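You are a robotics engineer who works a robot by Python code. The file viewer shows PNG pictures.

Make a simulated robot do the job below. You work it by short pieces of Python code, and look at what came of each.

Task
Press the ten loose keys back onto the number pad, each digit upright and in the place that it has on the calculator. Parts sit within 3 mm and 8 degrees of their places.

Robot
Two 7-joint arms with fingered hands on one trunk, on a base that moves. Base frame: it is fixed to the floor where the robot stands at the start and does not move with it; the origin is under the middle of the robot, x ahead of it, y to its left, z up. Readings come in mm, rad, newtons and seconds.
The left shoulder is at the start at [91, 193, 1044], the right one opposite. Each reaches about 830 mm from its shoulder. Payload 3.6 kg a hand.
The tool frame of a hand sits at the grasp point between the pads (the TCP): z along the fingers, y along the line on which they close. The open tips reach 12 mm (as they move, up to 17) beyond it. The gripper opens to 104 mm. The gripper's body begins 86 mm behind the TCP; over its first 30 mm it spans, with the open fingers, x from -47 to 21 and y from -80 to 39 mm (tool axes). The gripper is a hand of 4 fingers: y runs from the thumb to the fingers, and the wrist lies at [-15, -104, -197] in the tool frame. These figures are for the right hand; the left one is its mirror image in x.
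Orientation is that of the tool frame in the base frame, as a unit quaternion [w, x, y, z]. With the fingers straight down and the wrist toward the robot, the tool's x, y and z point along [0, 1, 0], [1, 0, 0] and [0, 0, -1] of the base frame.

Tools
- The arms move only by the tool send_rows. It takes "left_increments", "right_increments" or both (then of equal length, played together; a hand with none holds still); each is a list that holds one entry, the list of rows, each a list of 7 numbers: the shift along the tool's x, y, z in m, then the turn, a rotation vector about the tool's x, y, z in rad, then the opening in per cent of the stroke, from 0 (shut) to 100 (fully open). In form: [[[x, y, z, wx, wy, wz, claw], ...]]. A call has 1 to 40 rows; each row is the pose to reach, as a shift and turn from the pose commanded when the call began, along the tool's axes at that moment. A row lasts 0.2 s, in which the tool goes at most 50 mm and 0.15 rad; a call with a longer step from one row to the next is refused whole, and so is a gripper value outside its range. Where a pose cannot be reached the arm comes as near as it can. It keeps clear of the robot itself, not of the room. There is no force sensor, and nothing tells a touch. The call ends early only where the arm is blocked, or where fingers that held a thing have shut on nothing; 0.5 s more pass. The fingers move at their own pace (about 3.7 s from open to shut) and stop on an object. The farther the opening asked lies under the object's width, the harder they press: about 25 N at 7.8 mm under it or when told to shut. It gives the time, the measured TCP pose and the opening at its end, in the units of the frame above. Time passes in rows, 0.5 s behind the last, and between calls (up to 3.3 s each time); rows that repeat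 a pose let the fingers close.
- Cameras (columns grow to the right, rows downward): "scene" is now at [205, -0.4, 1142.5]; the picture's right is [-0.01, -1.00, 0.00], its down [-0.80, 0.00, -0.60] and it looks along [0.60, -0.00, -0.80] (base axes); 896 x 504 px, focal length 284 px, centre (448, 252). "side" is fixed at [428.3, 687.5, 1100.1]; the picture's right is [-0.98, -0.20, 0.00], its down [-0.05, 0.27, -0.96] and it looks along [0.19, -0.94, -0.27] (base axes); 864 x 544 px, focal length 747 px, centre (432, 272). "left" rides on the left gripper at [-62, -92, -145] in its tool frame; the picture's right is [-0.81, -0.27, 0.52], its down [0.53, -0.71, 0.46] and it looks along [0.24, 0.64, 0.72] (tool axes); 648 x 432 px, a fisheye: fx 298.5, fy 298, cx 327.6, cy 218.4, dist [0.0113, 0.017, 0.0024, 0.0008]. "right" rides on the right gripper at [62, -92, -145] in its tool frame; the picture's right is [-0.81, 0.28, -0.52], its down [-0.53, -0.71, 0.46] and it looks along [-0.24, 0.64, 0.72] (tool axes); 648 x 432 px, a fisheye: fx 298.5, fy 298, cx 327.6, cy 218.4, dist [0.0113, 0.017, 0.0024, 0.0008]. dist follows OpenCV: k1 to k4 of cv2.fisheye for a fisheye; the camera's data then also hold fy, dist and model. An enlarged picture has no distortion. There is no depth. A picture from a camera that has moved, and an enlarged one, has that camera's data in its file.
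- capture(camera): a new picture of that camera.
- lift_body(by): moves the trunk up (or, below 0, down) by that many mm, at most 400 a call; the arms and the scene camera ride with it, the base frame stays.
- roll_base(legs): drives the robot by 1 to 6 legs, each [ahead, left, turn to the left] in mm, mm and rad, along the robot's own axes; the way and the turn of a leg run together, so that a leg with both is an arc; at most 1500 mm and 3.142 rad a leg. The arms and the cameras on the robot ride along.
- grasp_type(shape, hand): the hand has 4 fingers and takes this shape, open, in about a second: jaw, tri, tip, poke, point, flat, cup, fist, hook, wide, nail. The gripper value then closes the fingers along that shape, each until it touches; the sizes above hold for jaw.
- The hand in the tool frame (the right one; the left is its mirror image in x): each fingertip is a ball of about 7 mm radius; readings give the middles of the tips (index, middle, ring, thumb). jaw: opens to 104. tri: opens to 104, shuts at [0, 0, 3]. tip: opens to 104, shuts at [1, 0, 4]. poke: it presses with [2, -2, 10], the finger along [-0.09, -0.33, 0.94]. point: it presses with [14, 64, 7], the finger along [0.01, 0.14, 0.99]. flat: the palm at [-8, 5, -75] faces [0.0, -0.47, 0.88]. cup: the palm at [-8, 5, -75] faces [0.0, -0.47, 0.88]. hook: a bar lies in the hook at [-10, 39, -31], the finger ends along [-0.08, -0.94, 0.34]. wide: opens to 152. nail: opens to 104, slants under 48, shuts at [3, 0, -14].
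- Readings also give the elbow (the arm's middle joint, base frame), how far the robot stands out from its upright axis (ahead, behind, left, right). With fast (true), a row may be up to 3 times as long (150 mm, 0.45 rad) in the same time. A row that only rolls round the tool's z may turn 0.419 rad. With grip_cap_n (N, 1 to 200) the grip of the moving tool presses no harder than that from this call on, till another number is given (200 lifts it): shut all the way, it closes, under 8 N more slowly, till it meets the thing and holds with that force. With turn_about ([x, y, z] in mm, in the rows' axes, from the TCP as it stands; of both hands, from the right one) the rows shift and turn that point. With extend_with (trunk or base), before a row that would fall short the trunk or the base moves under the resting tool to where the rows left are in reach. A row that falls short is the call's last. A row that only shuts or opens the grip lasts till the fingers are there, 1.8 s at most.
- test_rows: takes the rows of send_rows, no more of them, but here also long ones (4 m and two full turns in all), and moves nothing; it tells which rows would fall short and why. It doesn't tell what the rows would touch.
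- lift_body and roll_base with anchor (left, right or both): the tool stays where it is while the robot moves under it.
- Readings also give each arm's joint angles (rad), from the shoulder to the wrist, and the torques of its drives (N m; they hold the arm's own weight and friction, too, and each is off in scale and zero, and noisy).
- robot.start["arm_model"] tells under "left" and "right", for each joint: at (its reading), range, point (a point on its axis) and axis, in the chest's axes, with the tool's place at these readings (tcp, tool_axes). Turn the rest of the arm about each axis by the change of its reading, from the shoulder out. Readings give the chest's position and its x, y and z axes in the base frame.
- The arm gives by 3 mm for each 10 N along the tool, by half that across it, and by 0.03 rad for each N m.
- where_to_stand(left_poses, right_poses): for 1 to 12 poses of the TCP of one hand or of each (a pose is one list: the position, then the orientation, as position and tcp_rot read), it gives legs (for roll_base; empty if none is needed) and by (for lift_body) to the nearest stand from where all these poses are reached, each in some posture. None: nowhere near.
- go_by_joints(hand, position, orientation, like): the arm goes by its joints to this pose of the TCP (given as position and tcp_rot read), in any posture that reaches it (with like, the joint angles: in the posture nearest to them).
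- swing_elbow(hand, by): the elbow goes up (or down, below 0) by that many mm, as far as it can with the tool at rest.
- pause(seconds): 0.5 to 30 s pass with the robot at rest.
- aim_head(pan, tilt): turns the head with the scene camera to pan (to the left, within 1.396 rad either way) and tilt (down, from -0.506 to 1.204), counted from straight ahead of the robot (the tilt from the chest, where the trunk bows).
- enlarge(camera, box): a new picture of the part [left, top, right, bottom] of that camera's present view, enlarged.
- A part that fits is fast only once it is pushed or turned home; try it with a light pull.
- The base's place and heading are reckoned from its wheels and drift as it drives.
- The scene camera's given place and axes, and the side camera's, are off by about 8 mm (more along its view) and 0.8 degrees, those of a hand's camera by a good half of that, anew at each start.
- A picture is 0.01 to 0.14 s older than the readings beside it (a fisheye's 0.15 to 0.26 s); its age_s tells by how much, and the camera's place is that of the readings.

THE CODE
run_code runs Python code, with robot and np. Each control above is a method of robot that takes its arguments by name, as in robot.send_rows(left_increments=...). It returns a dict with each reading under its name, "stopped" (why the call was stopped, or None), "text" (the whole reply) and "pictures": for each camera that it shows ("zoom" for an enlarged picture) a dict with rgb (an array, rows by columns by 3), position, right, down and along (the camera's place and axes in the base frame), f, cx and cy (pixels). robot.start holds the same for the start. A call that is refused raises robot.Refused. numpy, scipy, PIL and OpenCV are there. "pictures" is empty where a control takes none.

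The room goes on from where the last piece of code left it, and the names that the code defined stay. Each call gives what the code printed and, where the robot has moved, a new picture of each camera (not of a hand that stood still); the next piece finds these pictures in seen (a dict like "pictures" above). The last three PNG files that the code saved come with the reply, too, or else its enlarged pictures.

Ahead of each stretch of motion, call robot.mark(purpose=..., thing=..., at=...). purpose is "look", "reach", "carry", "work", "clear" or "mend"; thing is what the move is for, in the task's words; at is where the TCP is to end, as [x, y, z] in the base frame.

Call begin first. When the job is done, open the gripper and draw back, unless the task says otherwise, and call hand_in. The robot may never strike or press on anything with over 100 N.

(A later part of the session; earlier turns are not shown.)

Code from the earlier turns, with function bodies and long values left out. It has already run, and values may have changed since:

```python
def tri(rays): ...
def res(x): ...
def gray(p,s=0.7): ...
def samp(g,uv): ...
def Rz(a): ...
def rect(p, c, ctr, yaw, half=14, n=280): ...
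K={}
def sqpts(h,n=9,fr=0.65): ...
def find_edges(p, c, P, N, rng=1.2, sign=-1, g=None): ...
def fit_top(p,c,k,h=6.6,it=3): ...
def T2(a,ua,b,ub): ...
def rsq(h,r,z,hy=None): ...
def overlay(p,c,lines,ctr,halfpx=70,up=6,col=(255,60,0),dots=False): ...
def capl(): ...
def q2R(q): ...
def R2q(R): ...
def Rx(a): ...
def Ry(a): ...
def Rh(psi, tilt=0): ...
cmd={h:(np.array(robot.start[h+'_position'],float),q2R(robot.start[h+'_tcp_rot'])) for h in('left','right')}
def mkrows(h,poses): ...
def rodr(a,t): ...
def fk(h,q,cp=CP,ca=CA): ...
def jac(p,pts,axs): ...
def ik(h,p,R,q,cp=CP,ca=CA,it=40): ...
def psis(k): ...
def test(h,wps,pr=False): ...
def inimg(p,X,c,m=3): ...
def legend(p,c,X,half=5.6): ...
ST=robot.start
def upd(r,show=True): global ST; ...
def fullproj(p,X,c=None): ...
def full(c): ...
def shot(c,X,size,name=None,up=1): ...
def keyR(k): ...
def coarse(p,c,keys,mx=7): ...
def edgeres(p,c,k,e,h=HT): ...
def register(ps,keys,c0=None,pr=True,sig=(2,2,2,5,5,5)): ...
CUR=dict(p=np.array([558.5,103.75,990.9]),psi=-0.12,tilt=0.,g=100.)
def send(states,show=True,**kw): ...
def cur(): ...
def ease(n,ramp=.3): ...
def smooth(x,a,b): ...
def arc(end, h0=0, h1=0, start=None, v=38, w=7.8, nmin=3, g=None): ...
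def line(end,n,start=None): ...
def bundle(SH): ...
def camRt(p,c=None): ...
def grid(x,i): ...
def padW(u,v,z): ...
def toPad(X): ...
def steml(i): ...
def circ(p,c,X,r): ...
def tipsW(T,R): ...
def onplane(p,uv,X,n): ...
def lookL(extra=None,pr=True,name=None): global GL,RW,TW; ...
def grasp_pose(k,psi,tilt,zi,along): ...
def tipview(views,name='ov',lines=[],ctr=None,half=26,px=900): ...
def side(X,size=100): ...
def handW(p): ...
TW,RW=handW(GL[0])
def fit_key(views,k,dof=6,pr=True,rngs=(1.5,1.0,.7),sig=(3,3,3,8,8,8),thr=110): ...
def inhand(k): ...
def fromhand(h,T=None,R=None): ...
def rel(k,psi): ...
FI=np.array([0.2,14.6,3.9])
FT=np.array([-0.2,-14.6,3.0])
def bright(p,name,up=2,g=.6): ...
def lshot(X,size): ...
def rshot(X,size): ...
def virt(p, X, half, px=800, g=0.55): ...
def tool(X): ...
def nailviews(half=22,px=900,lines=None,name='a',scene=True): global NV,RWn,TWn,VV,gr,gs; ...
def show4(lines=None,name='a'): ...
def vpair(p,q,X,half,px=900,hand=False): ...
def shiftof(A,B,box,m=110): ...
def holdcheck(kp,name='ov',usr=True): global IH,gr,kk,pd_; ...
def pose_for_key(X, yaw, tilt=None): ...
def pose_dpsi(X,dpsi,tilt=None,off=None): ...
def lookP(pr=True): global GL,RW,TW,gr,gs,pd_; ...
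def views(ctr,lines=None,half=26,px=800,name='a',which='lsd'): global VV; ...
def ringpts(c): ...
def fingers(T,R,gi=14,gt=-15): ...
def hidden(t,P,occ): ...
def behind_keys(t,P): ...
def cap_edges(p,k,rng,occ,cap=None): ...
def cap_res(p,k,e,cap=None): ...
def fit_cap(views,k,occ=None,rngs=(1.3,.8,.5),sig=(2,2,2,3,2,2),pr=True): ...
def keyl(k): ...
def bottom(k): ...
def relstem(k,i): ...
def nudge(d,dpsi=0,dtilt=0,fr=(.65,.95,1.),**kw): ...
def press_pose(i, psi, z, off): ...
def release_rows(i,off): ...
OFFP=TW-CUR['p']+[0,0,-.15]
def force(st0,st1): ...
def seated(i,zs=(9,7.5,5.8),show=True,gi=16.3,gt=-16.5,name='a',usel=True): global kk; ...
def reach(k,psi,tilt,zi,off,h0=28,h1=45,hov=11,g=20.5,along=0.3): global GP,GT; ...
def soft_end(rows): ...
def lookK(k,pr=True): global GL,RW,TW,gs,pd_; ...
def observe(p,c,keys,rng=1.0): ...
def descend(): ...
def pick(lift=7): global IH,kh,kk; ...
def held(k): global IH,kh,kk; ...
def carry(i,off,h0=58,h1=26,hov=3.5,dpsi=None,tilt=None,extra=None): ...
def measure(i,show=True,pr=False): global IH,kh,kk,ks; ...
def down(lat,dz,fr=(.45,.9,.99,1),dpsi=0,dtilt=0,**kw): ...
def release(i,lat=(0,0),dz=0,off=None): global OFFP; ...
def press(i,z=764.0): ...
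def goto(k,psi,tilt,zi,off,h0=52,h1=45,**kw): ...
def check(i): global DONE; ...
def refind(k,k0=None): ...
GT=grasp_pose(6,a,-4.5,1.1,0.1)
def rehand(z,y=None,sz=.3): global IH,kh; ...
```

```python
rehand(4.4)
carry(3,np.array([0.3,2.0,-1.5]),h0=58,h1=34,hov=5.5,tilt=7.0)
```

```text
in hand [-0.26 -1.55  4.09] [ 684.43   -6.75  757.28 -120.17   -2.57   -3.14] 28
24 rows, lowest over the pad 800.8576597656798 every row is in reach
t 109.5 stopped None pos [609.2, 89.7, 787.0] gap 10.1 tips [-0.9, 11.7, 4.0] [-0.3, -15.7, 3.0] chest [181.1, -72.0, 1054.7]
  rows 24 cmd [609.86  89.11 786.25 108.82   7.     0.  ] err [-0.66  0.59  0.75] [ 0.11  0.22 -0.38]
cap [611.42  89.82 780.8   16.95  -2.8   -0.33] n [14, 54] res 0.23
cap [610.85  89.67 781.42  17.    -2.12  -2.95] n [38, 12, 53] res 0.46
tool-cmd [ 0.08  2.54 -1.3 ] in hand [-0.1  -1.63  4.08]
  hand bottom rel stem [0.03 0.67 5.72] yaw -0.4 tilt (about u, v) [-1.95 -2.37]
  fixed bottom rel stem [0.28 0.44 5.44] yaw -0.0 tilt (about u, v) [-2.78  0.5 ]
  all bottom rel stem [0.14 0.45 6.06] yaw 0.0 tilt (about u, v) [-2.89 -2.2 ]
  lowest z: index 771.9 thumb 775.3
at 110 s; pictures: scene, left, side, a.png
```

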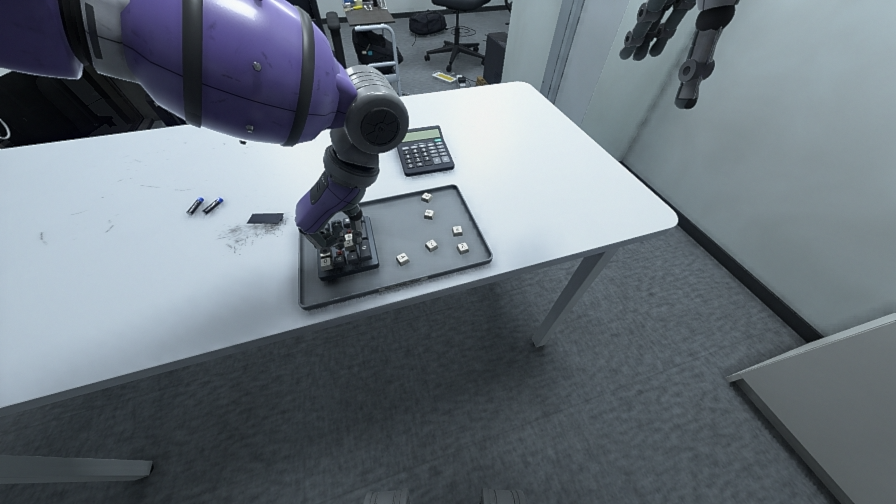

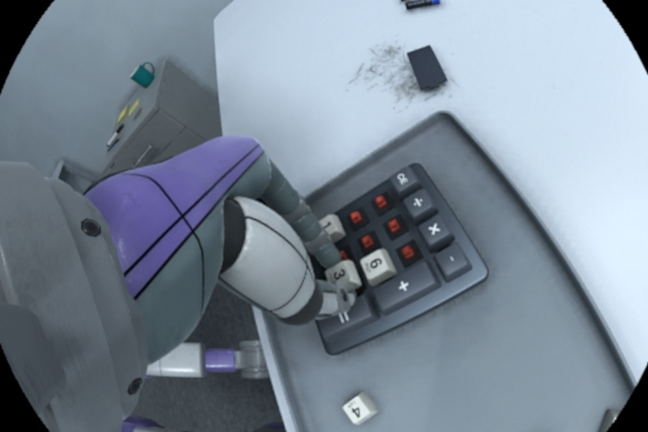

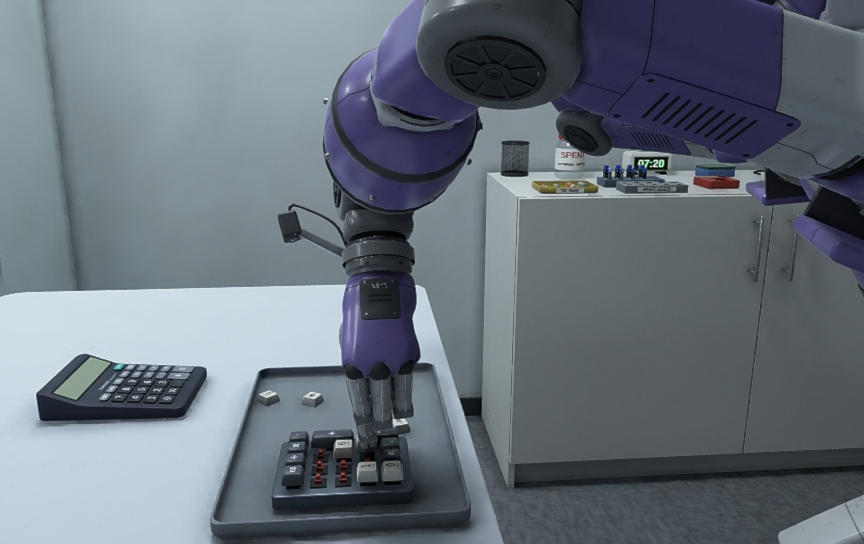

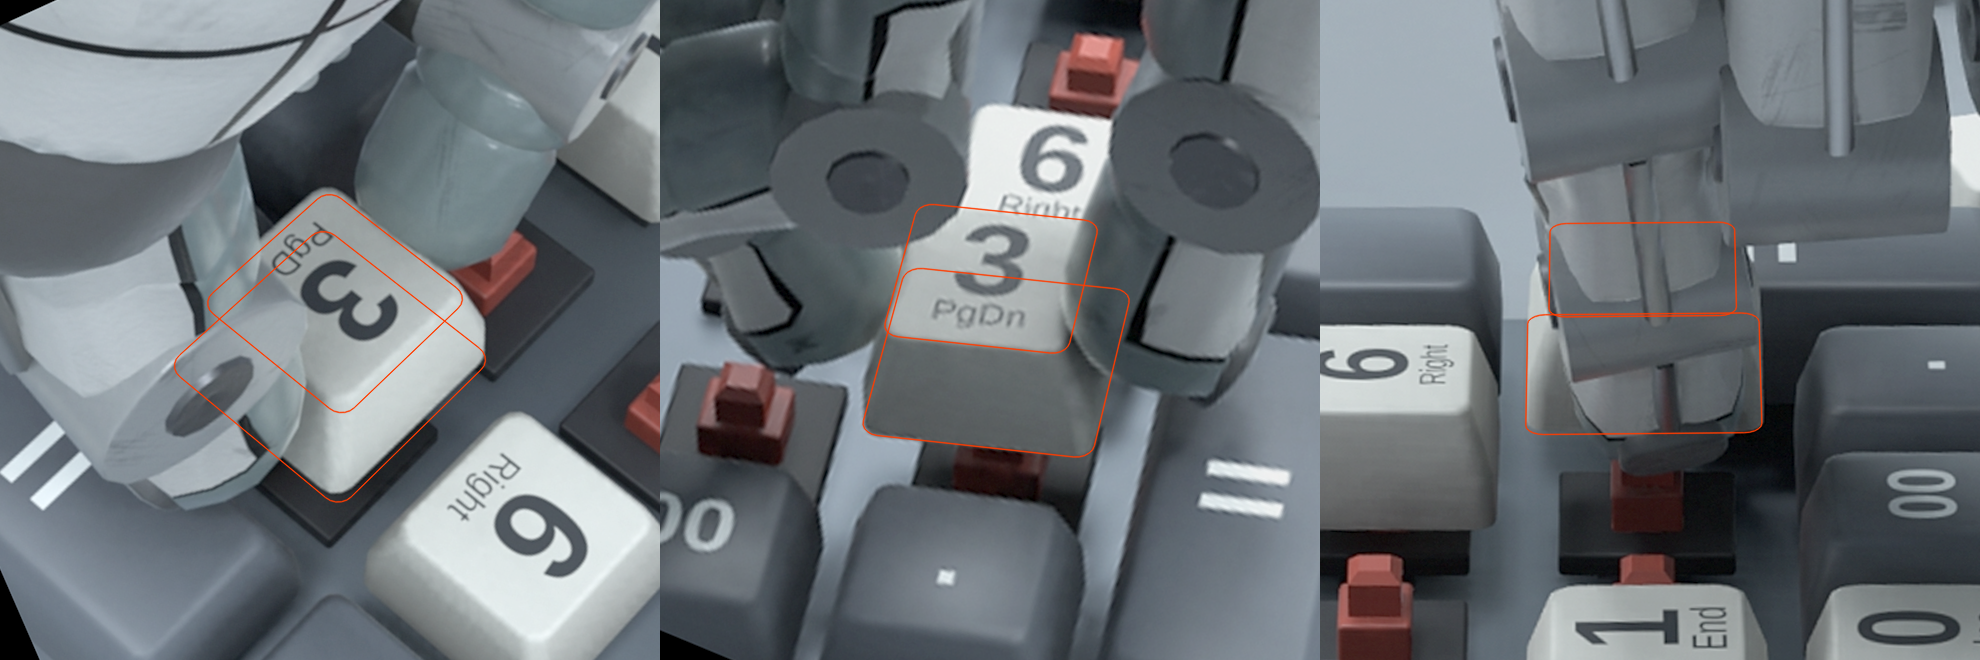

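```python
print([k for k in ST.keys() if 'left' in k])
for k in ST:
    if 'left' in k and 'tip' in k: print((np.array(ST[k])-ST['left_position'])@cmd['left'][1], np.array(ST[k])[:,2])
down([-0.15,-0.6],4.0,dtilt=2.0); measure(3)
```

```text
['left_position', 'left_tcp_rot', 'left_finger_gap', 'left_shape', 'left_fingertips', 'left_joint angles', 'left_joint torques', 'left_elbow', 'trunk travel left (down, up)', "left joints allow a turn about the tool's z of", 'stopped in row 3 (left hand)']
[[602.64 217.53 762.17]
 [598.55 206.93 816.47]
 [584.34 199.49 825.94]
 [610.91 191.72 766.35]] [  4.  -48.6 -57.1   3. ]
t 110.6 stopped None pos [608.8, 88.6, 782.4] gap 10.1 tips [-0.9, 11.7, 4.0] [-0.3, -15.7, 3.0] chest [180.4, -72.4, 1057.7]
  rows 4 cmd [609.74  88.93 782.15 108.82   9.     0.  ] err [-0.94 -0.33  0.25] [ 0.04  0.08 -0.24]
cap [612.12  89.11 777.2   16.63  -5.51  -0.73] n [14, 72] res 0.27
cap [611.82  89.14 777.58  17.1   -4.98  -1.78] n [38, 14, 70] res 0.36
tool-cmd [ 0.72  2.42 -1.56] in hand [-0.12 -1.63  4.13]
  hand bottom rel stem [ 0.43 -0.23  1.42] yaw -0.5 tilt (about u, v) [-3.83 -2.07]
  fixed bottom rel stem [ 0.67 -0.89  1.87] yaw -0.4 tilt (about u, v) [-5.48  0.91]
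  all bottom rel stem [ 0.58 -0.74  2.24] yaw 0.1 tilt (about u, v) [-5.28 -0.25]
  lowest z: index 767.0 thumb 771.6
at 111 s; pictures: scene, left, side, a.png
```

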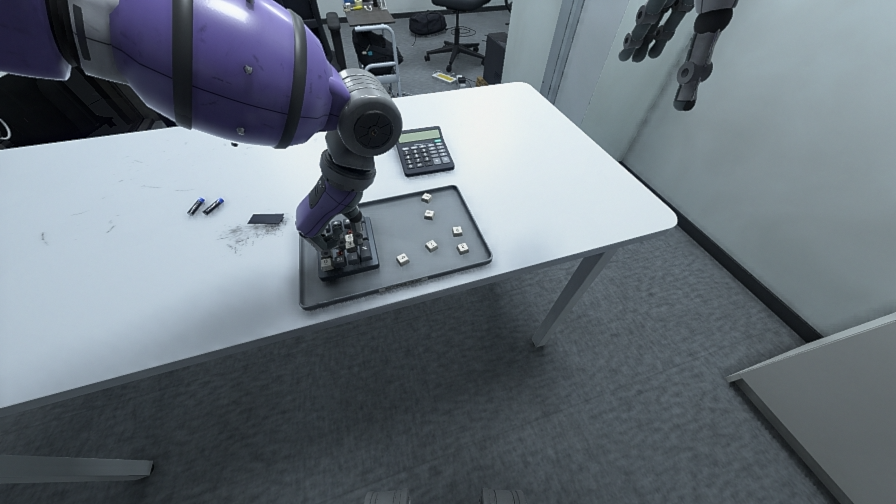

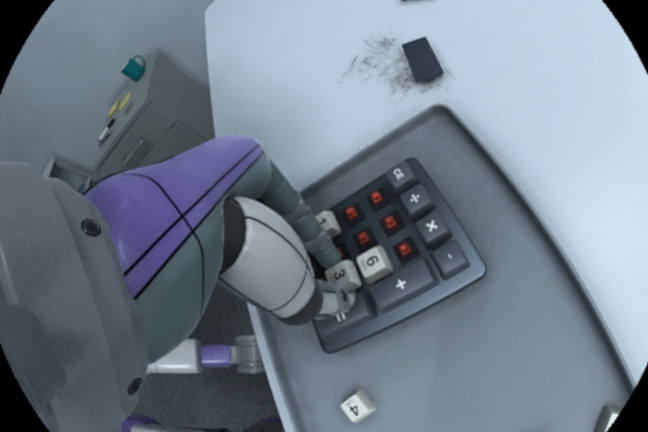

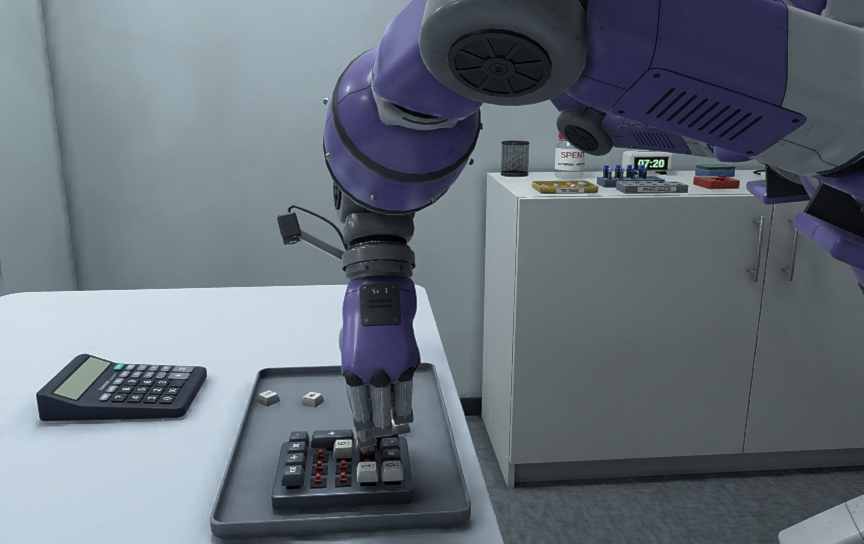

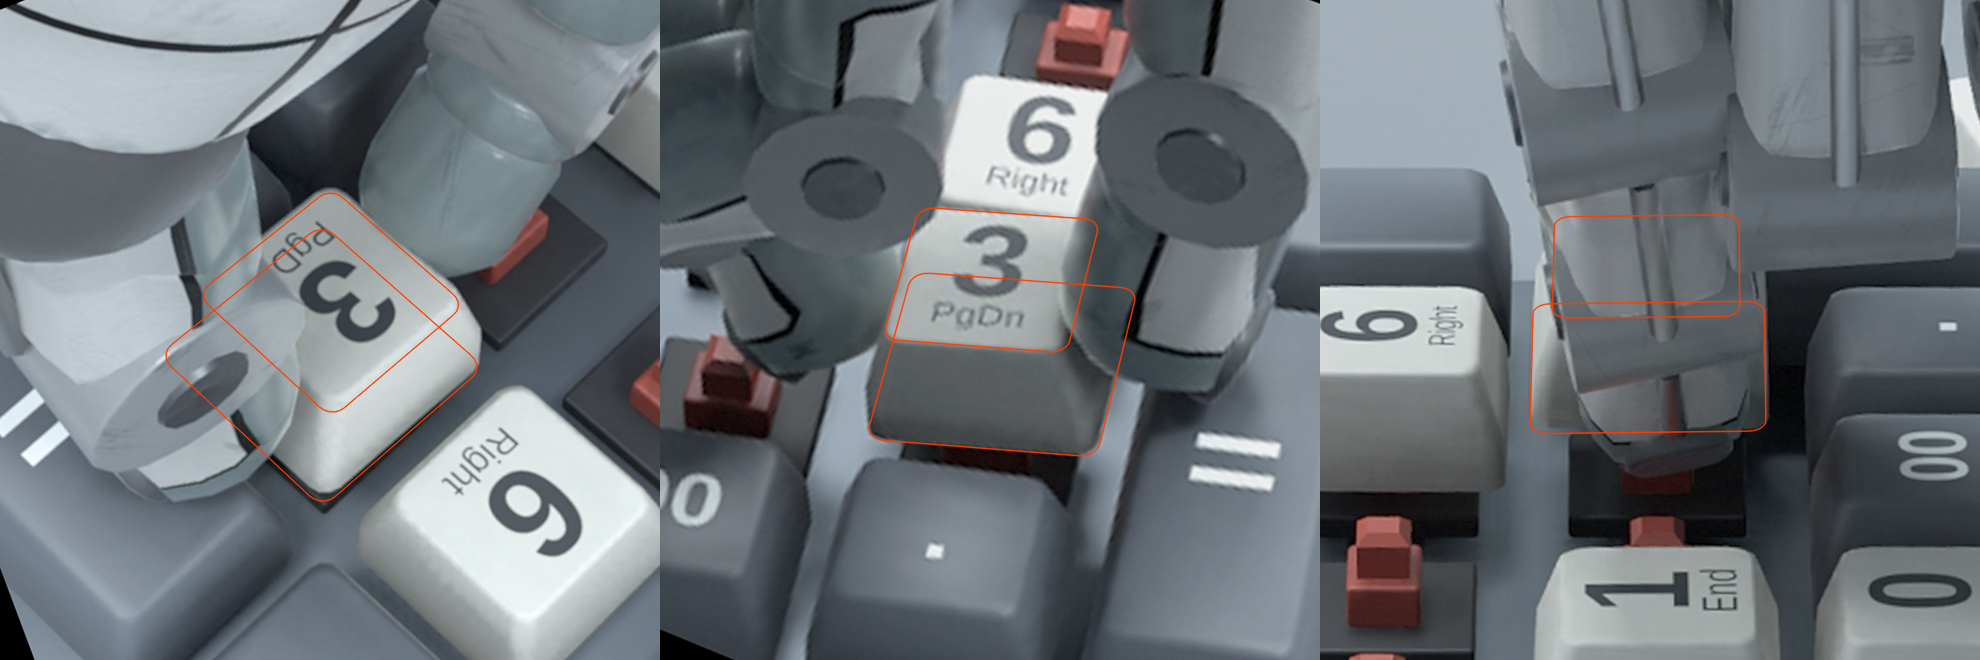

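```python
release(3,(-0.55,0.45),0.15)
```

```text
t 113.6 stopped None pos [614.6, 70.4, 792.8] gap 15.9 tips [0.1, 15.3, 4.6] [0.2, -17.9, 4.3] chest [180.5, -72.4, 1057.7]
  rows 10 cmd [615.58  71.51 792.1  108.82   8.    17.5 ] err [-0.98 -1.11  0.7 ] [ 0.05  0.27 -0.26]
key 3 score 109 bottom rel stem [ 0.11  0.18 -2.6 ] top z 772.77 yaw -0.2 tilt [-0.29  0.48] tool-cmd [-0.24  2.33 -1.13]
at 114 s; pictures: scene, left, side, a.png
```

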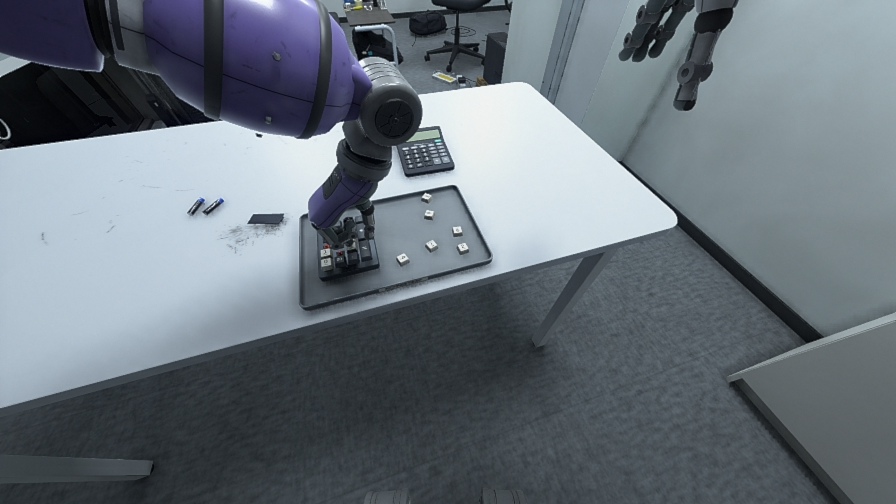

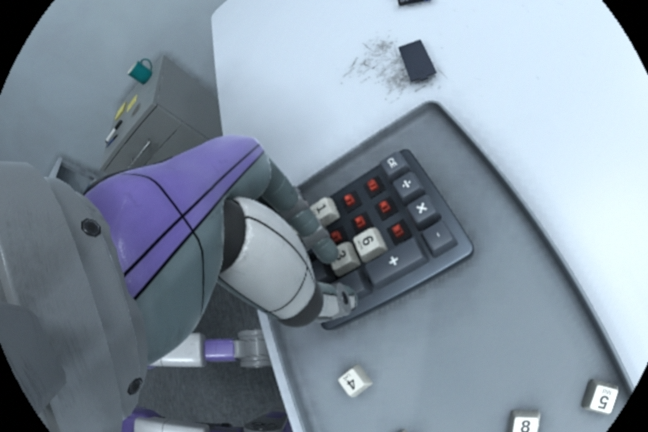

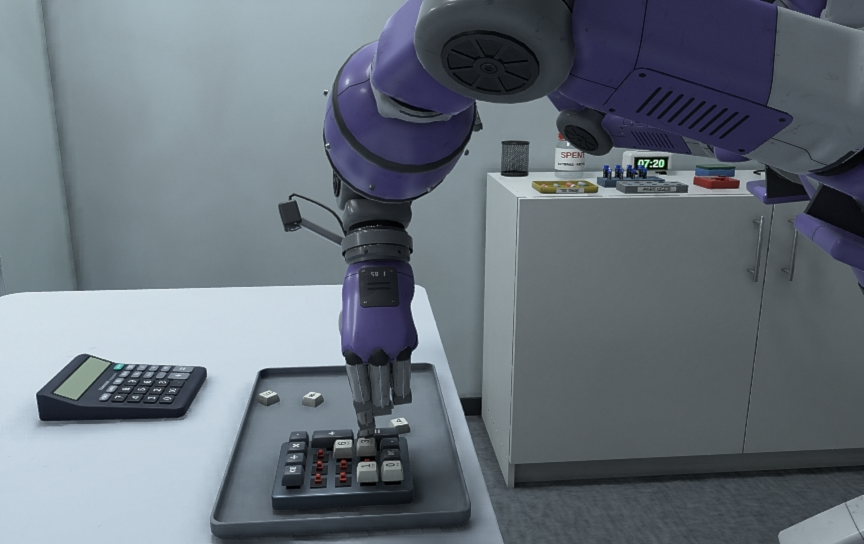

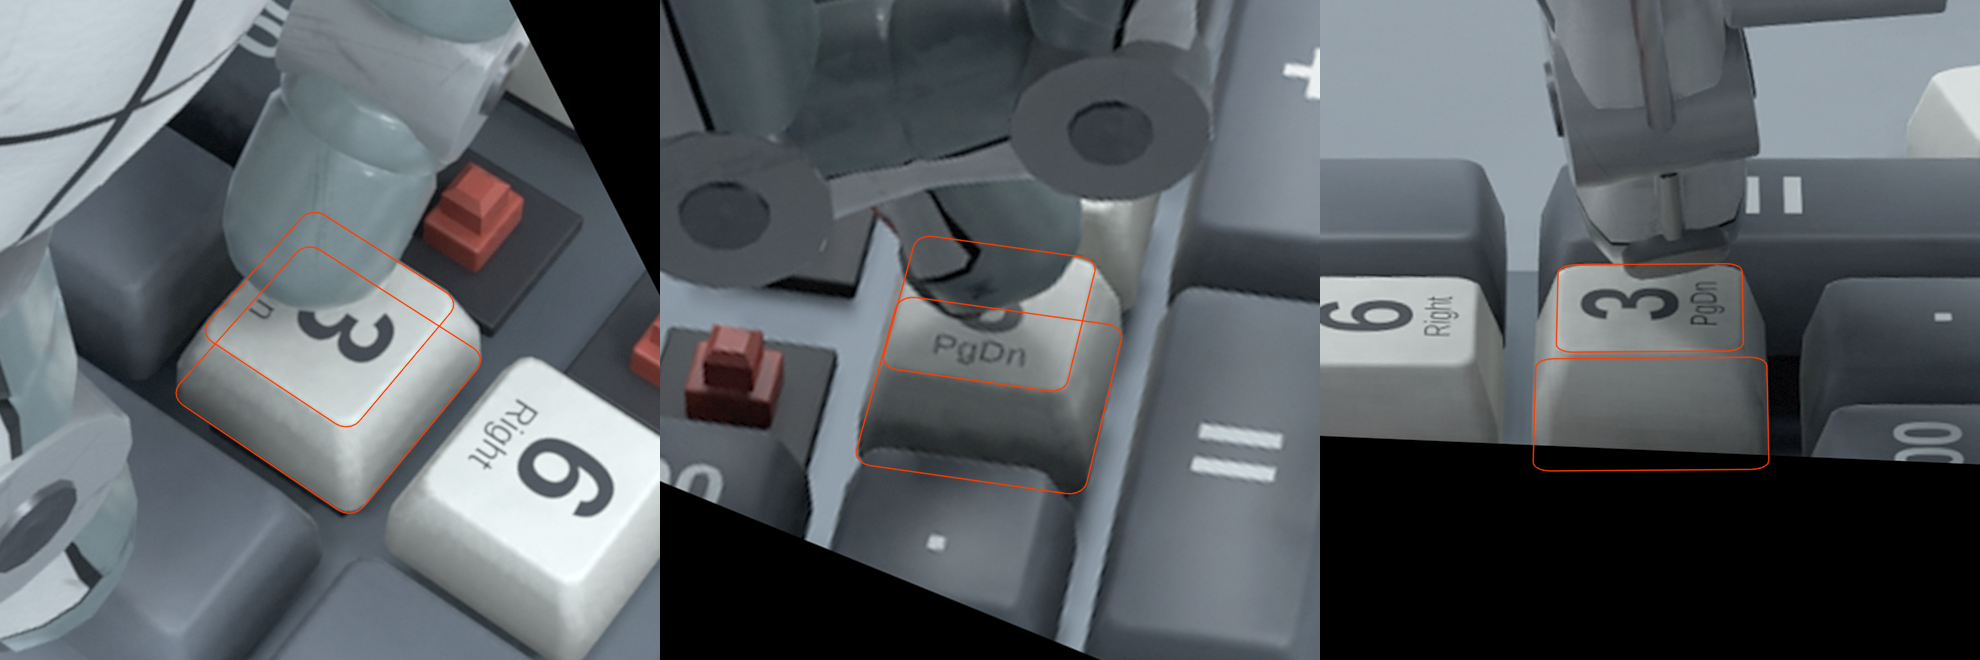

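```python
OFFP=OFFP+np.array([-0.4,0,0])
if press(3):
    goto(2,psis(2)[0],0.2,0.3,np.array([-0.9,1.2,-1.6]),h0=55,h1=42)
    check(3)
    views(K[2][:3],keyl(K[2]),px=660,half=34)
```

```text
t 115.1 stopped None pos [613.7, 72.1, 785.0] gap 19.2 tips [0.2, 15.1, 3.6] [0.0, -17.4, 3.6] chest [180.7, -70.9, 1055.1]
  rows 5 cmd [615.98  71.51 778.6  108.82   8.    17.5 ] err [-2.28  0.59  6.4 ] [ 0.43  0.11 -0.14]
force [-3.4   1.33 15.96]
key 3 score 77 bottom rel stem [-0.04 -0.14 -5.87] top z 769.51 yaw -0.2 tilt [-0.55  0.4 ] tool-cmd [-0.52  3.18  4.33]
thumb lowest 773.7
17 rows, lowest over the pad 804.4833934452316 every row is in reach
t 118.7 stopped None pos [625.6, -103.6, 768.2] gap 20.7 tips [0.6, 17.3, 4.0] [-0.5, -18.3, 2.5] chest [180.6, -71.7, 1055.9]
  rows 17 cmd [ 627.32 -103.33  768.52   22.36    0.2    20.5 ] err [-1.72 -0.27 -0.32] [ 0.05  0.39 -0.18]
tool minus cmd [-1.75  0.78 -1.32] rot [ 0.05  0.2  -0.11]
closed tips rel key [13.94  0.12 11.54] [-15.25  -0.23  12.62]
cap [611.36  88.75 771.46  16.47  -0.21  -0.05] n [85, 79] res 0.37
key 3 rests at [-0.01 -0.14 -3.92] top z 771.46 yaw -0.5
at 119 s; pictures: scene, left, side, p.png, a.png
```

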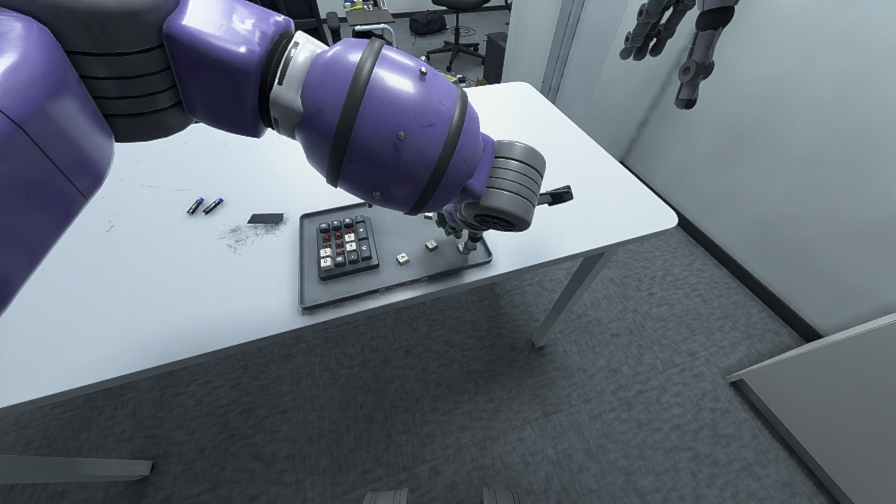

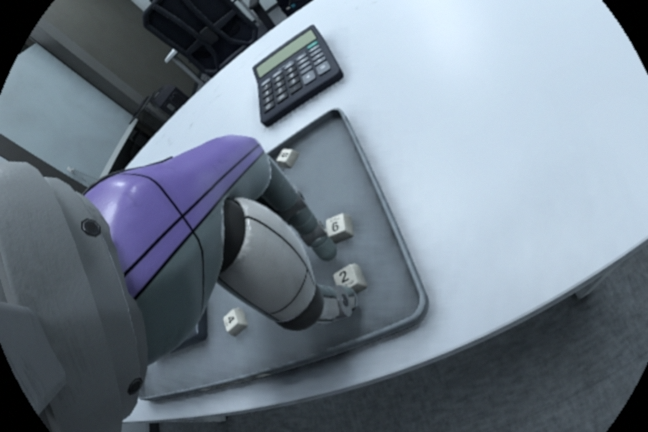

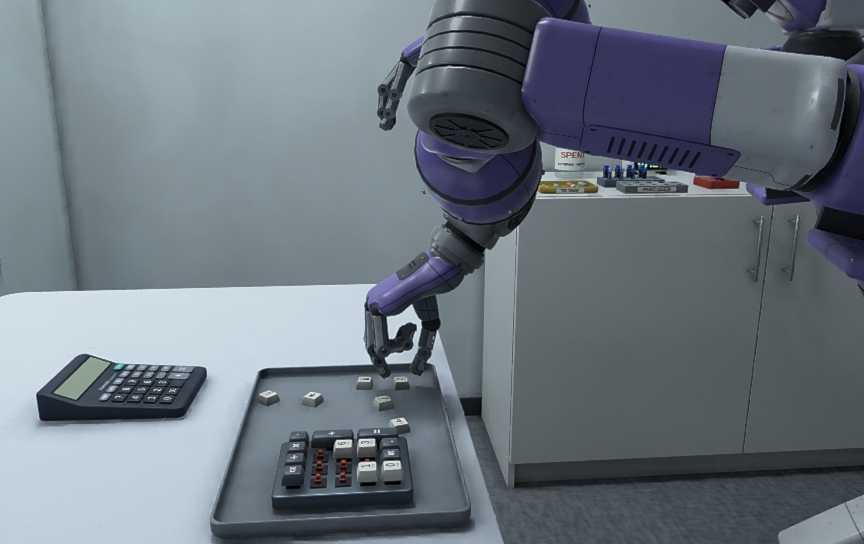

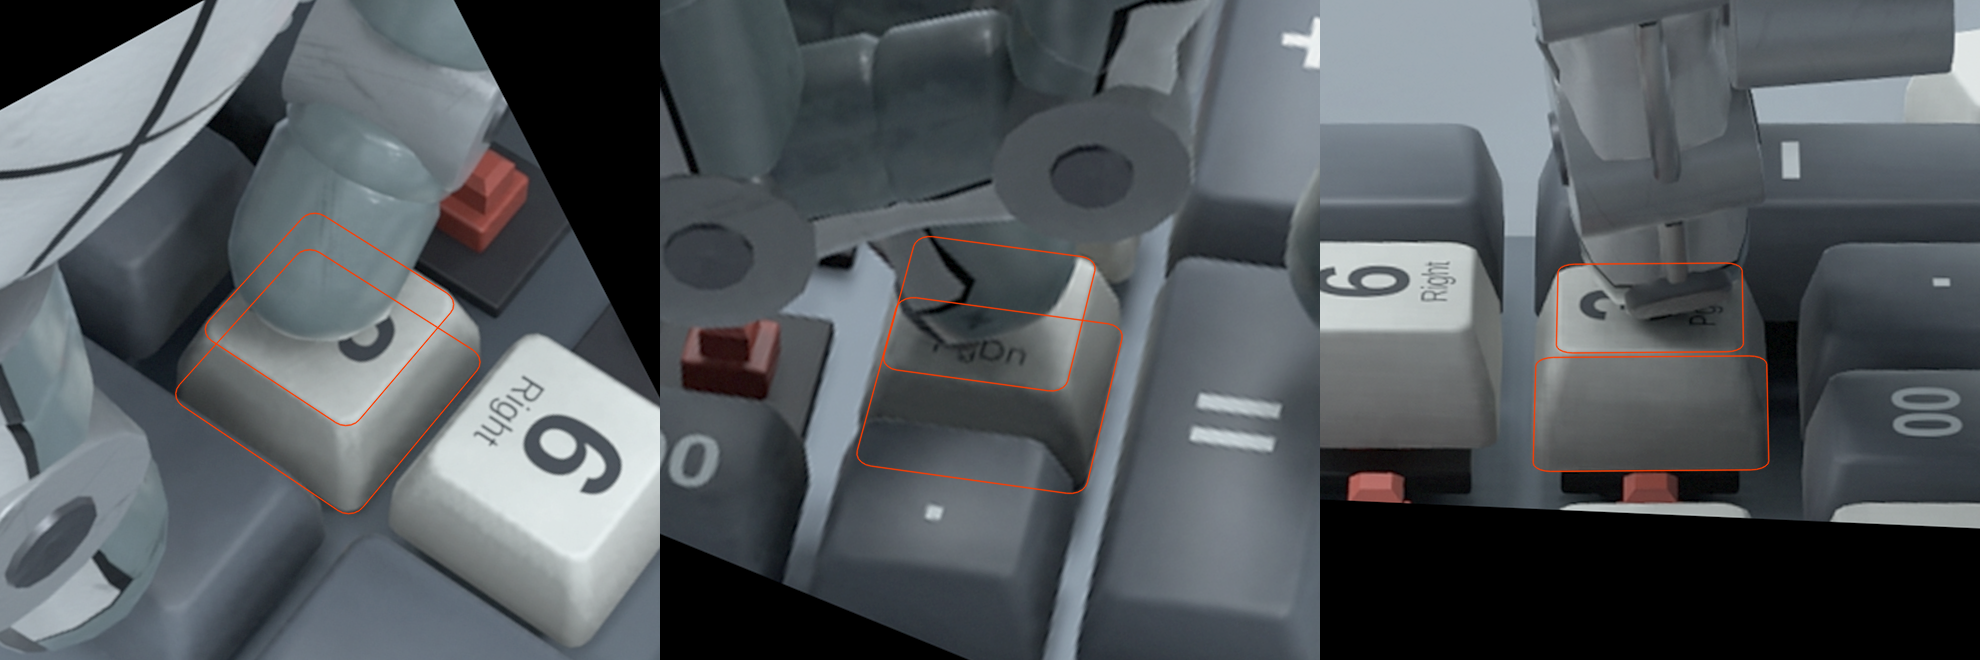

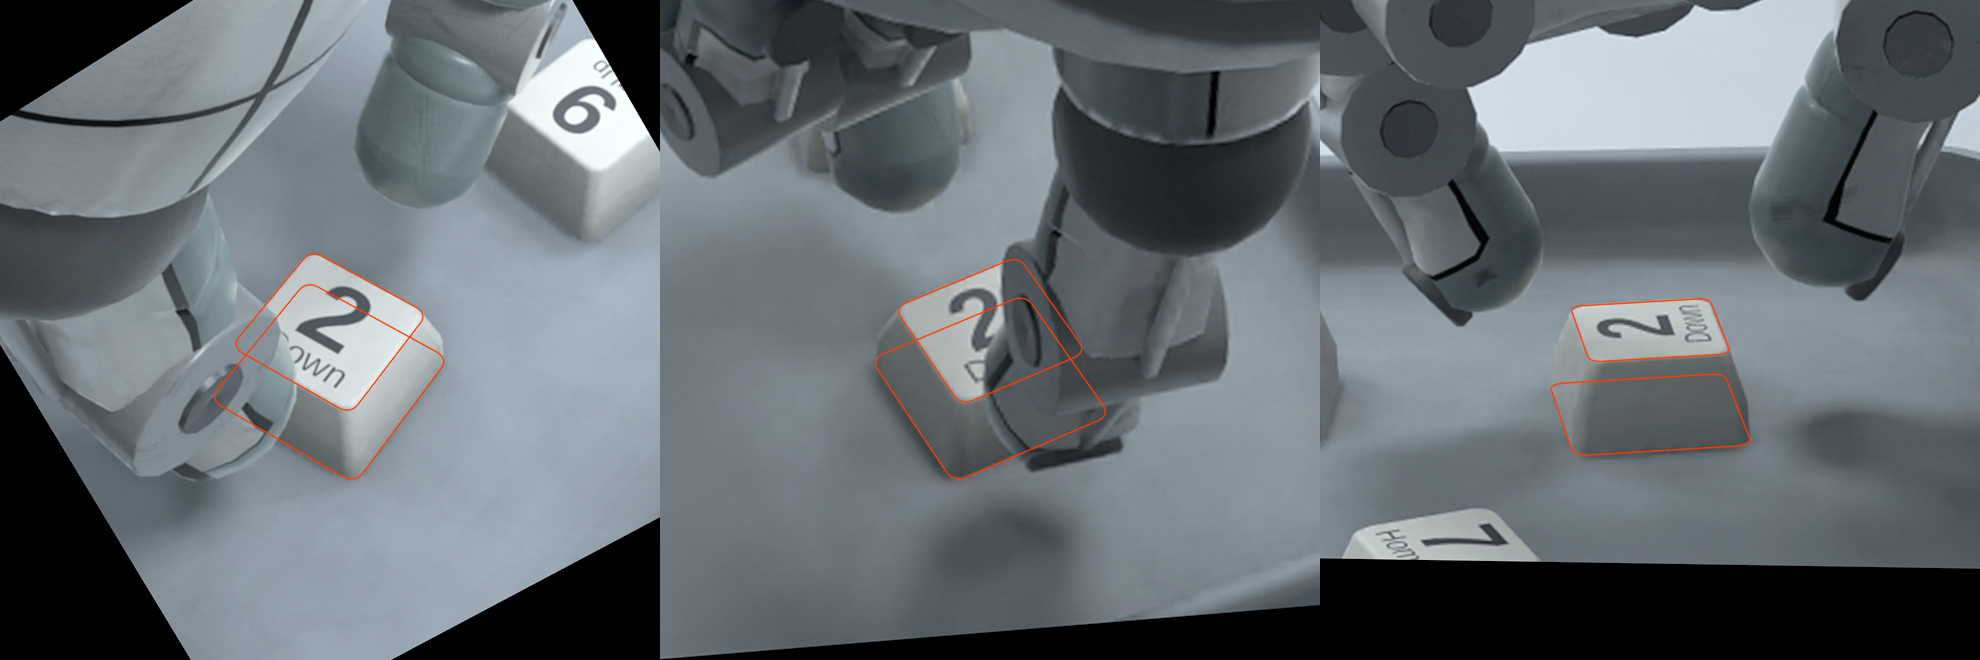

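```python
descend(); lookK(2,False); rel(K[2],CUR['psi']); print(GT-TW)
views(K[2][:3]-[0,0,3],keyl(K[2]),px=660,half=34)
```

```text
t 120.0 stopped None pos [626.5, -103.3, 755.8] gap 20.7 tips [0.6, 17.3, 4.0] [-0.5, -18.3, 2.5] chest [180.8, -71.1, 1053.7]
  rows 5 cmd [ 628.17 -102.91  757.23   22.36    0.2    20.5 ] err [-1.67 -0.39 -1.43] [-0.02  0.29 -0.18]
tool minus cmd [-2.45  1.32 -1.94] rot [-0.09  0.17 -0.06]
closed tips rel key [14.45  0.94 -0.37] [-14.75   0.58   0.73]
[ 0.7  -0.54  0.62]
at 120 s; pictures: scene, left, side, a.png
```

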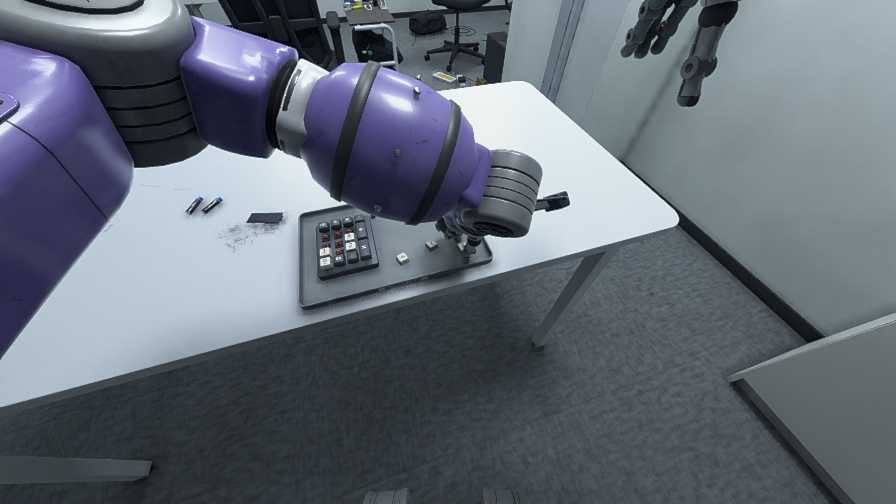

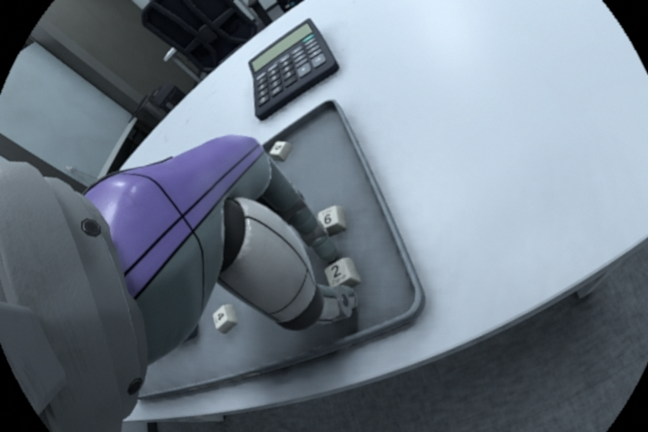

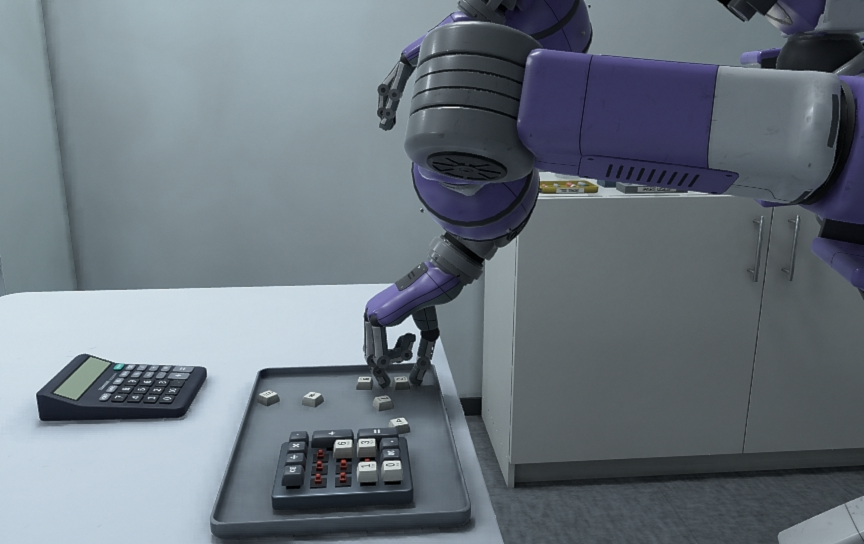

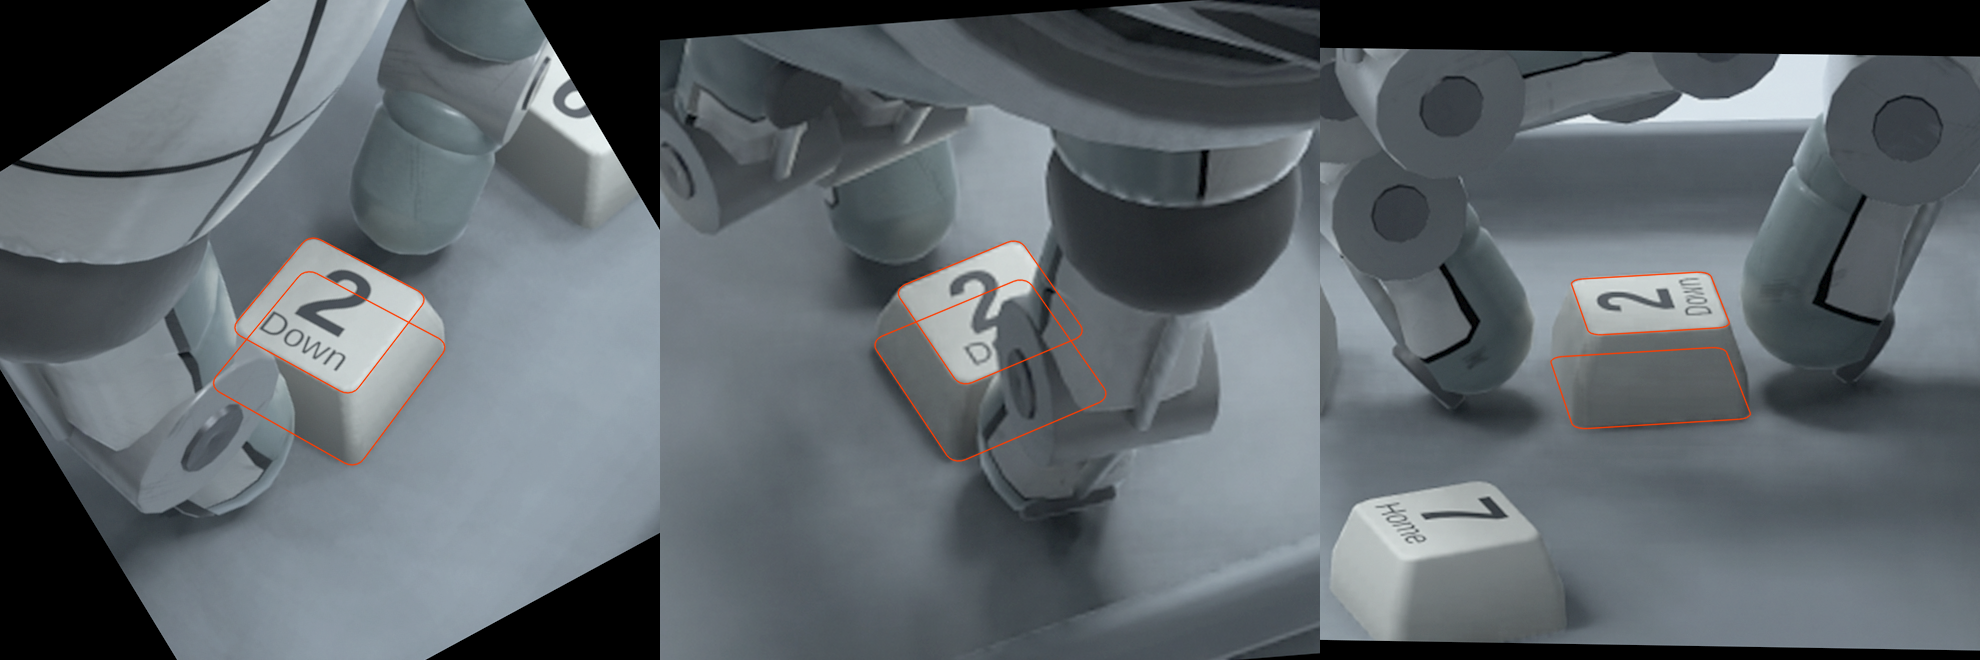

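```python
lookK(2,False); rel(K[2],CUR['psi']); print(GT-TW)
GT[2]-=0.25
pick()
```

```text
tool minus cmd [-2.45  1.31 -1.93] rot [-0.09  0.17 -0.07]
closed tips rel key [14.44  0.94 -0.36] [-14.75   0.58   0.74]
[ 0.7  -0.53  0.61]
t 121.9 stopped None pos [627.2, -104.0, 764.5] gap 10.9 tips [-1.6, 11.7, 3.9] [-0.4, -16.2, 3.0] chest [180.9, -71.1, 1053.7]
  rows 7 cmd [ 628.87 -103.44  764.84   22.36    0.2     0.  ] err [-1.67 -0.56 -0.34] [-0.02  0.29 -0.18]
tool minus cmd [-1.76  0.91 -2.48] rot [-0.05  0.13 -0.1 ]
planned in hand [ 0.   -0.28  4.  ]
score 78 key [ 626.02 -102.26  758.11   20.21    0.66   -2.39] in hand [ 0.66 -0.88  4.27]
closed tips rel key [15.49 -0.49  0.28] [-13.71  -0.84   1.35]
at 122 s; pictures: scene, left, side, a.png
```

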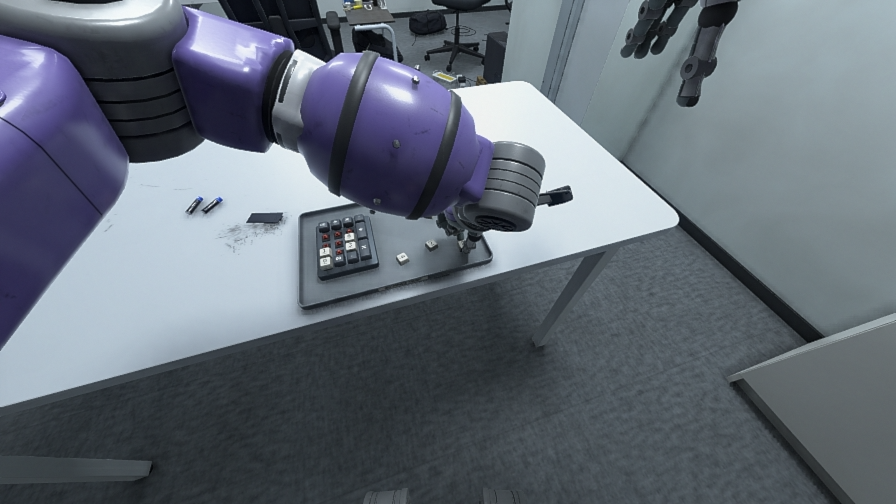

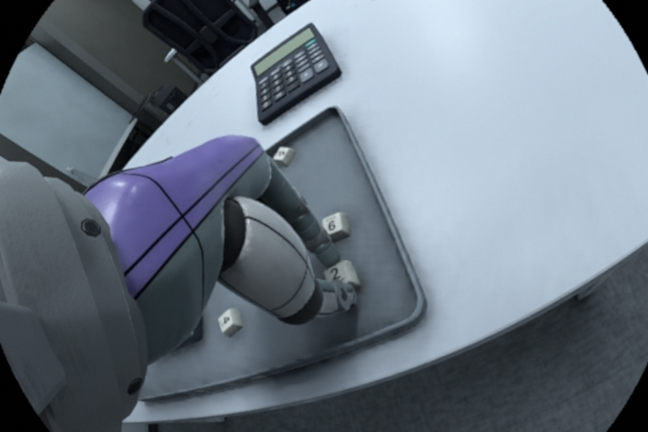

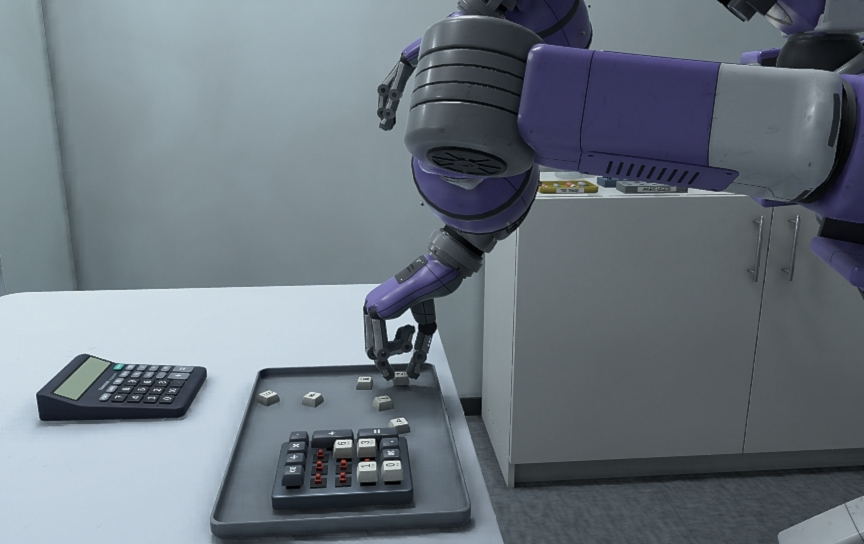

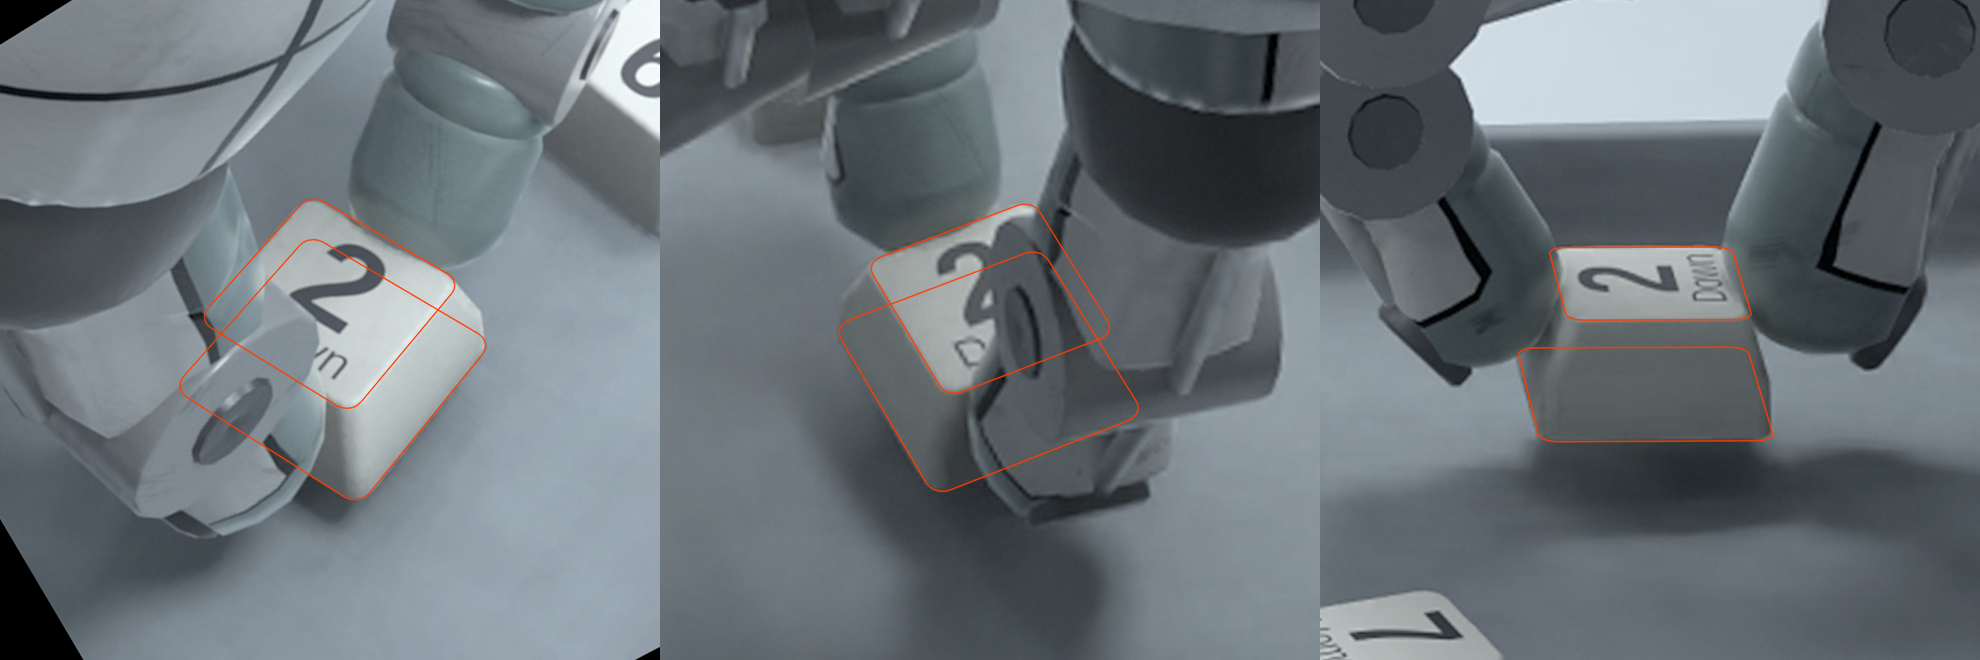

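```python
rehand(4.5)
carry(2,np.array([-1.2,1.7,-1.4]),h0=48,h1=38,hov=5.0,tilt=8.0)
```

```text
in hand [ 0.75 -0.87  4.65] [ 626.   -102.17  757.72   20.71    1.29   -3.22] 37
13 rows, lowest over the pad 804.8037678668265 every row is in reach
t 124.7 stopped None pos [607.9, 107.1, 786.8] gap 10.9 tips [-1.6, 11.7, 3.9] [-0.4, -16.2, 3.0] chest [179.8, -71.2, 1056.4]
  rows 13 cmd [608.74 107.33 786.26  18.83   8.     0.  ] err [-0.84 -0.23  0.54] [ 0.45  0.29 -0.1 ]
cap [605.85 109.99 780.46  17.29  -1.27   5.1 ] n [54, 17] res 0.20
cap [605.72 110.12 780.56  17.42  -1.12   4.83] n [36, 54, 17] res 0.29
tool-cmd [-1.53  2.43 -0.91] in hand [ 0.68 -0.95  4.59]
  hand bottom rel stem [-0.08  0.87  5.59] yaw 0.1 tilt (about u, v) [0.57 3.83]
  fixed bottom rel stem [0.06 0.78 5.12] yaw 0.3 tilt (about u, v) [0.27 5.25]
  all bottom rel stem [0.02 0.96 5.22] yaw 0.4 tilt (about u, v) [0.34 4.95]
  lowest z: index 772.0 thumb 776.1
at 125 s; pictures: scene, left, side, a.png
```

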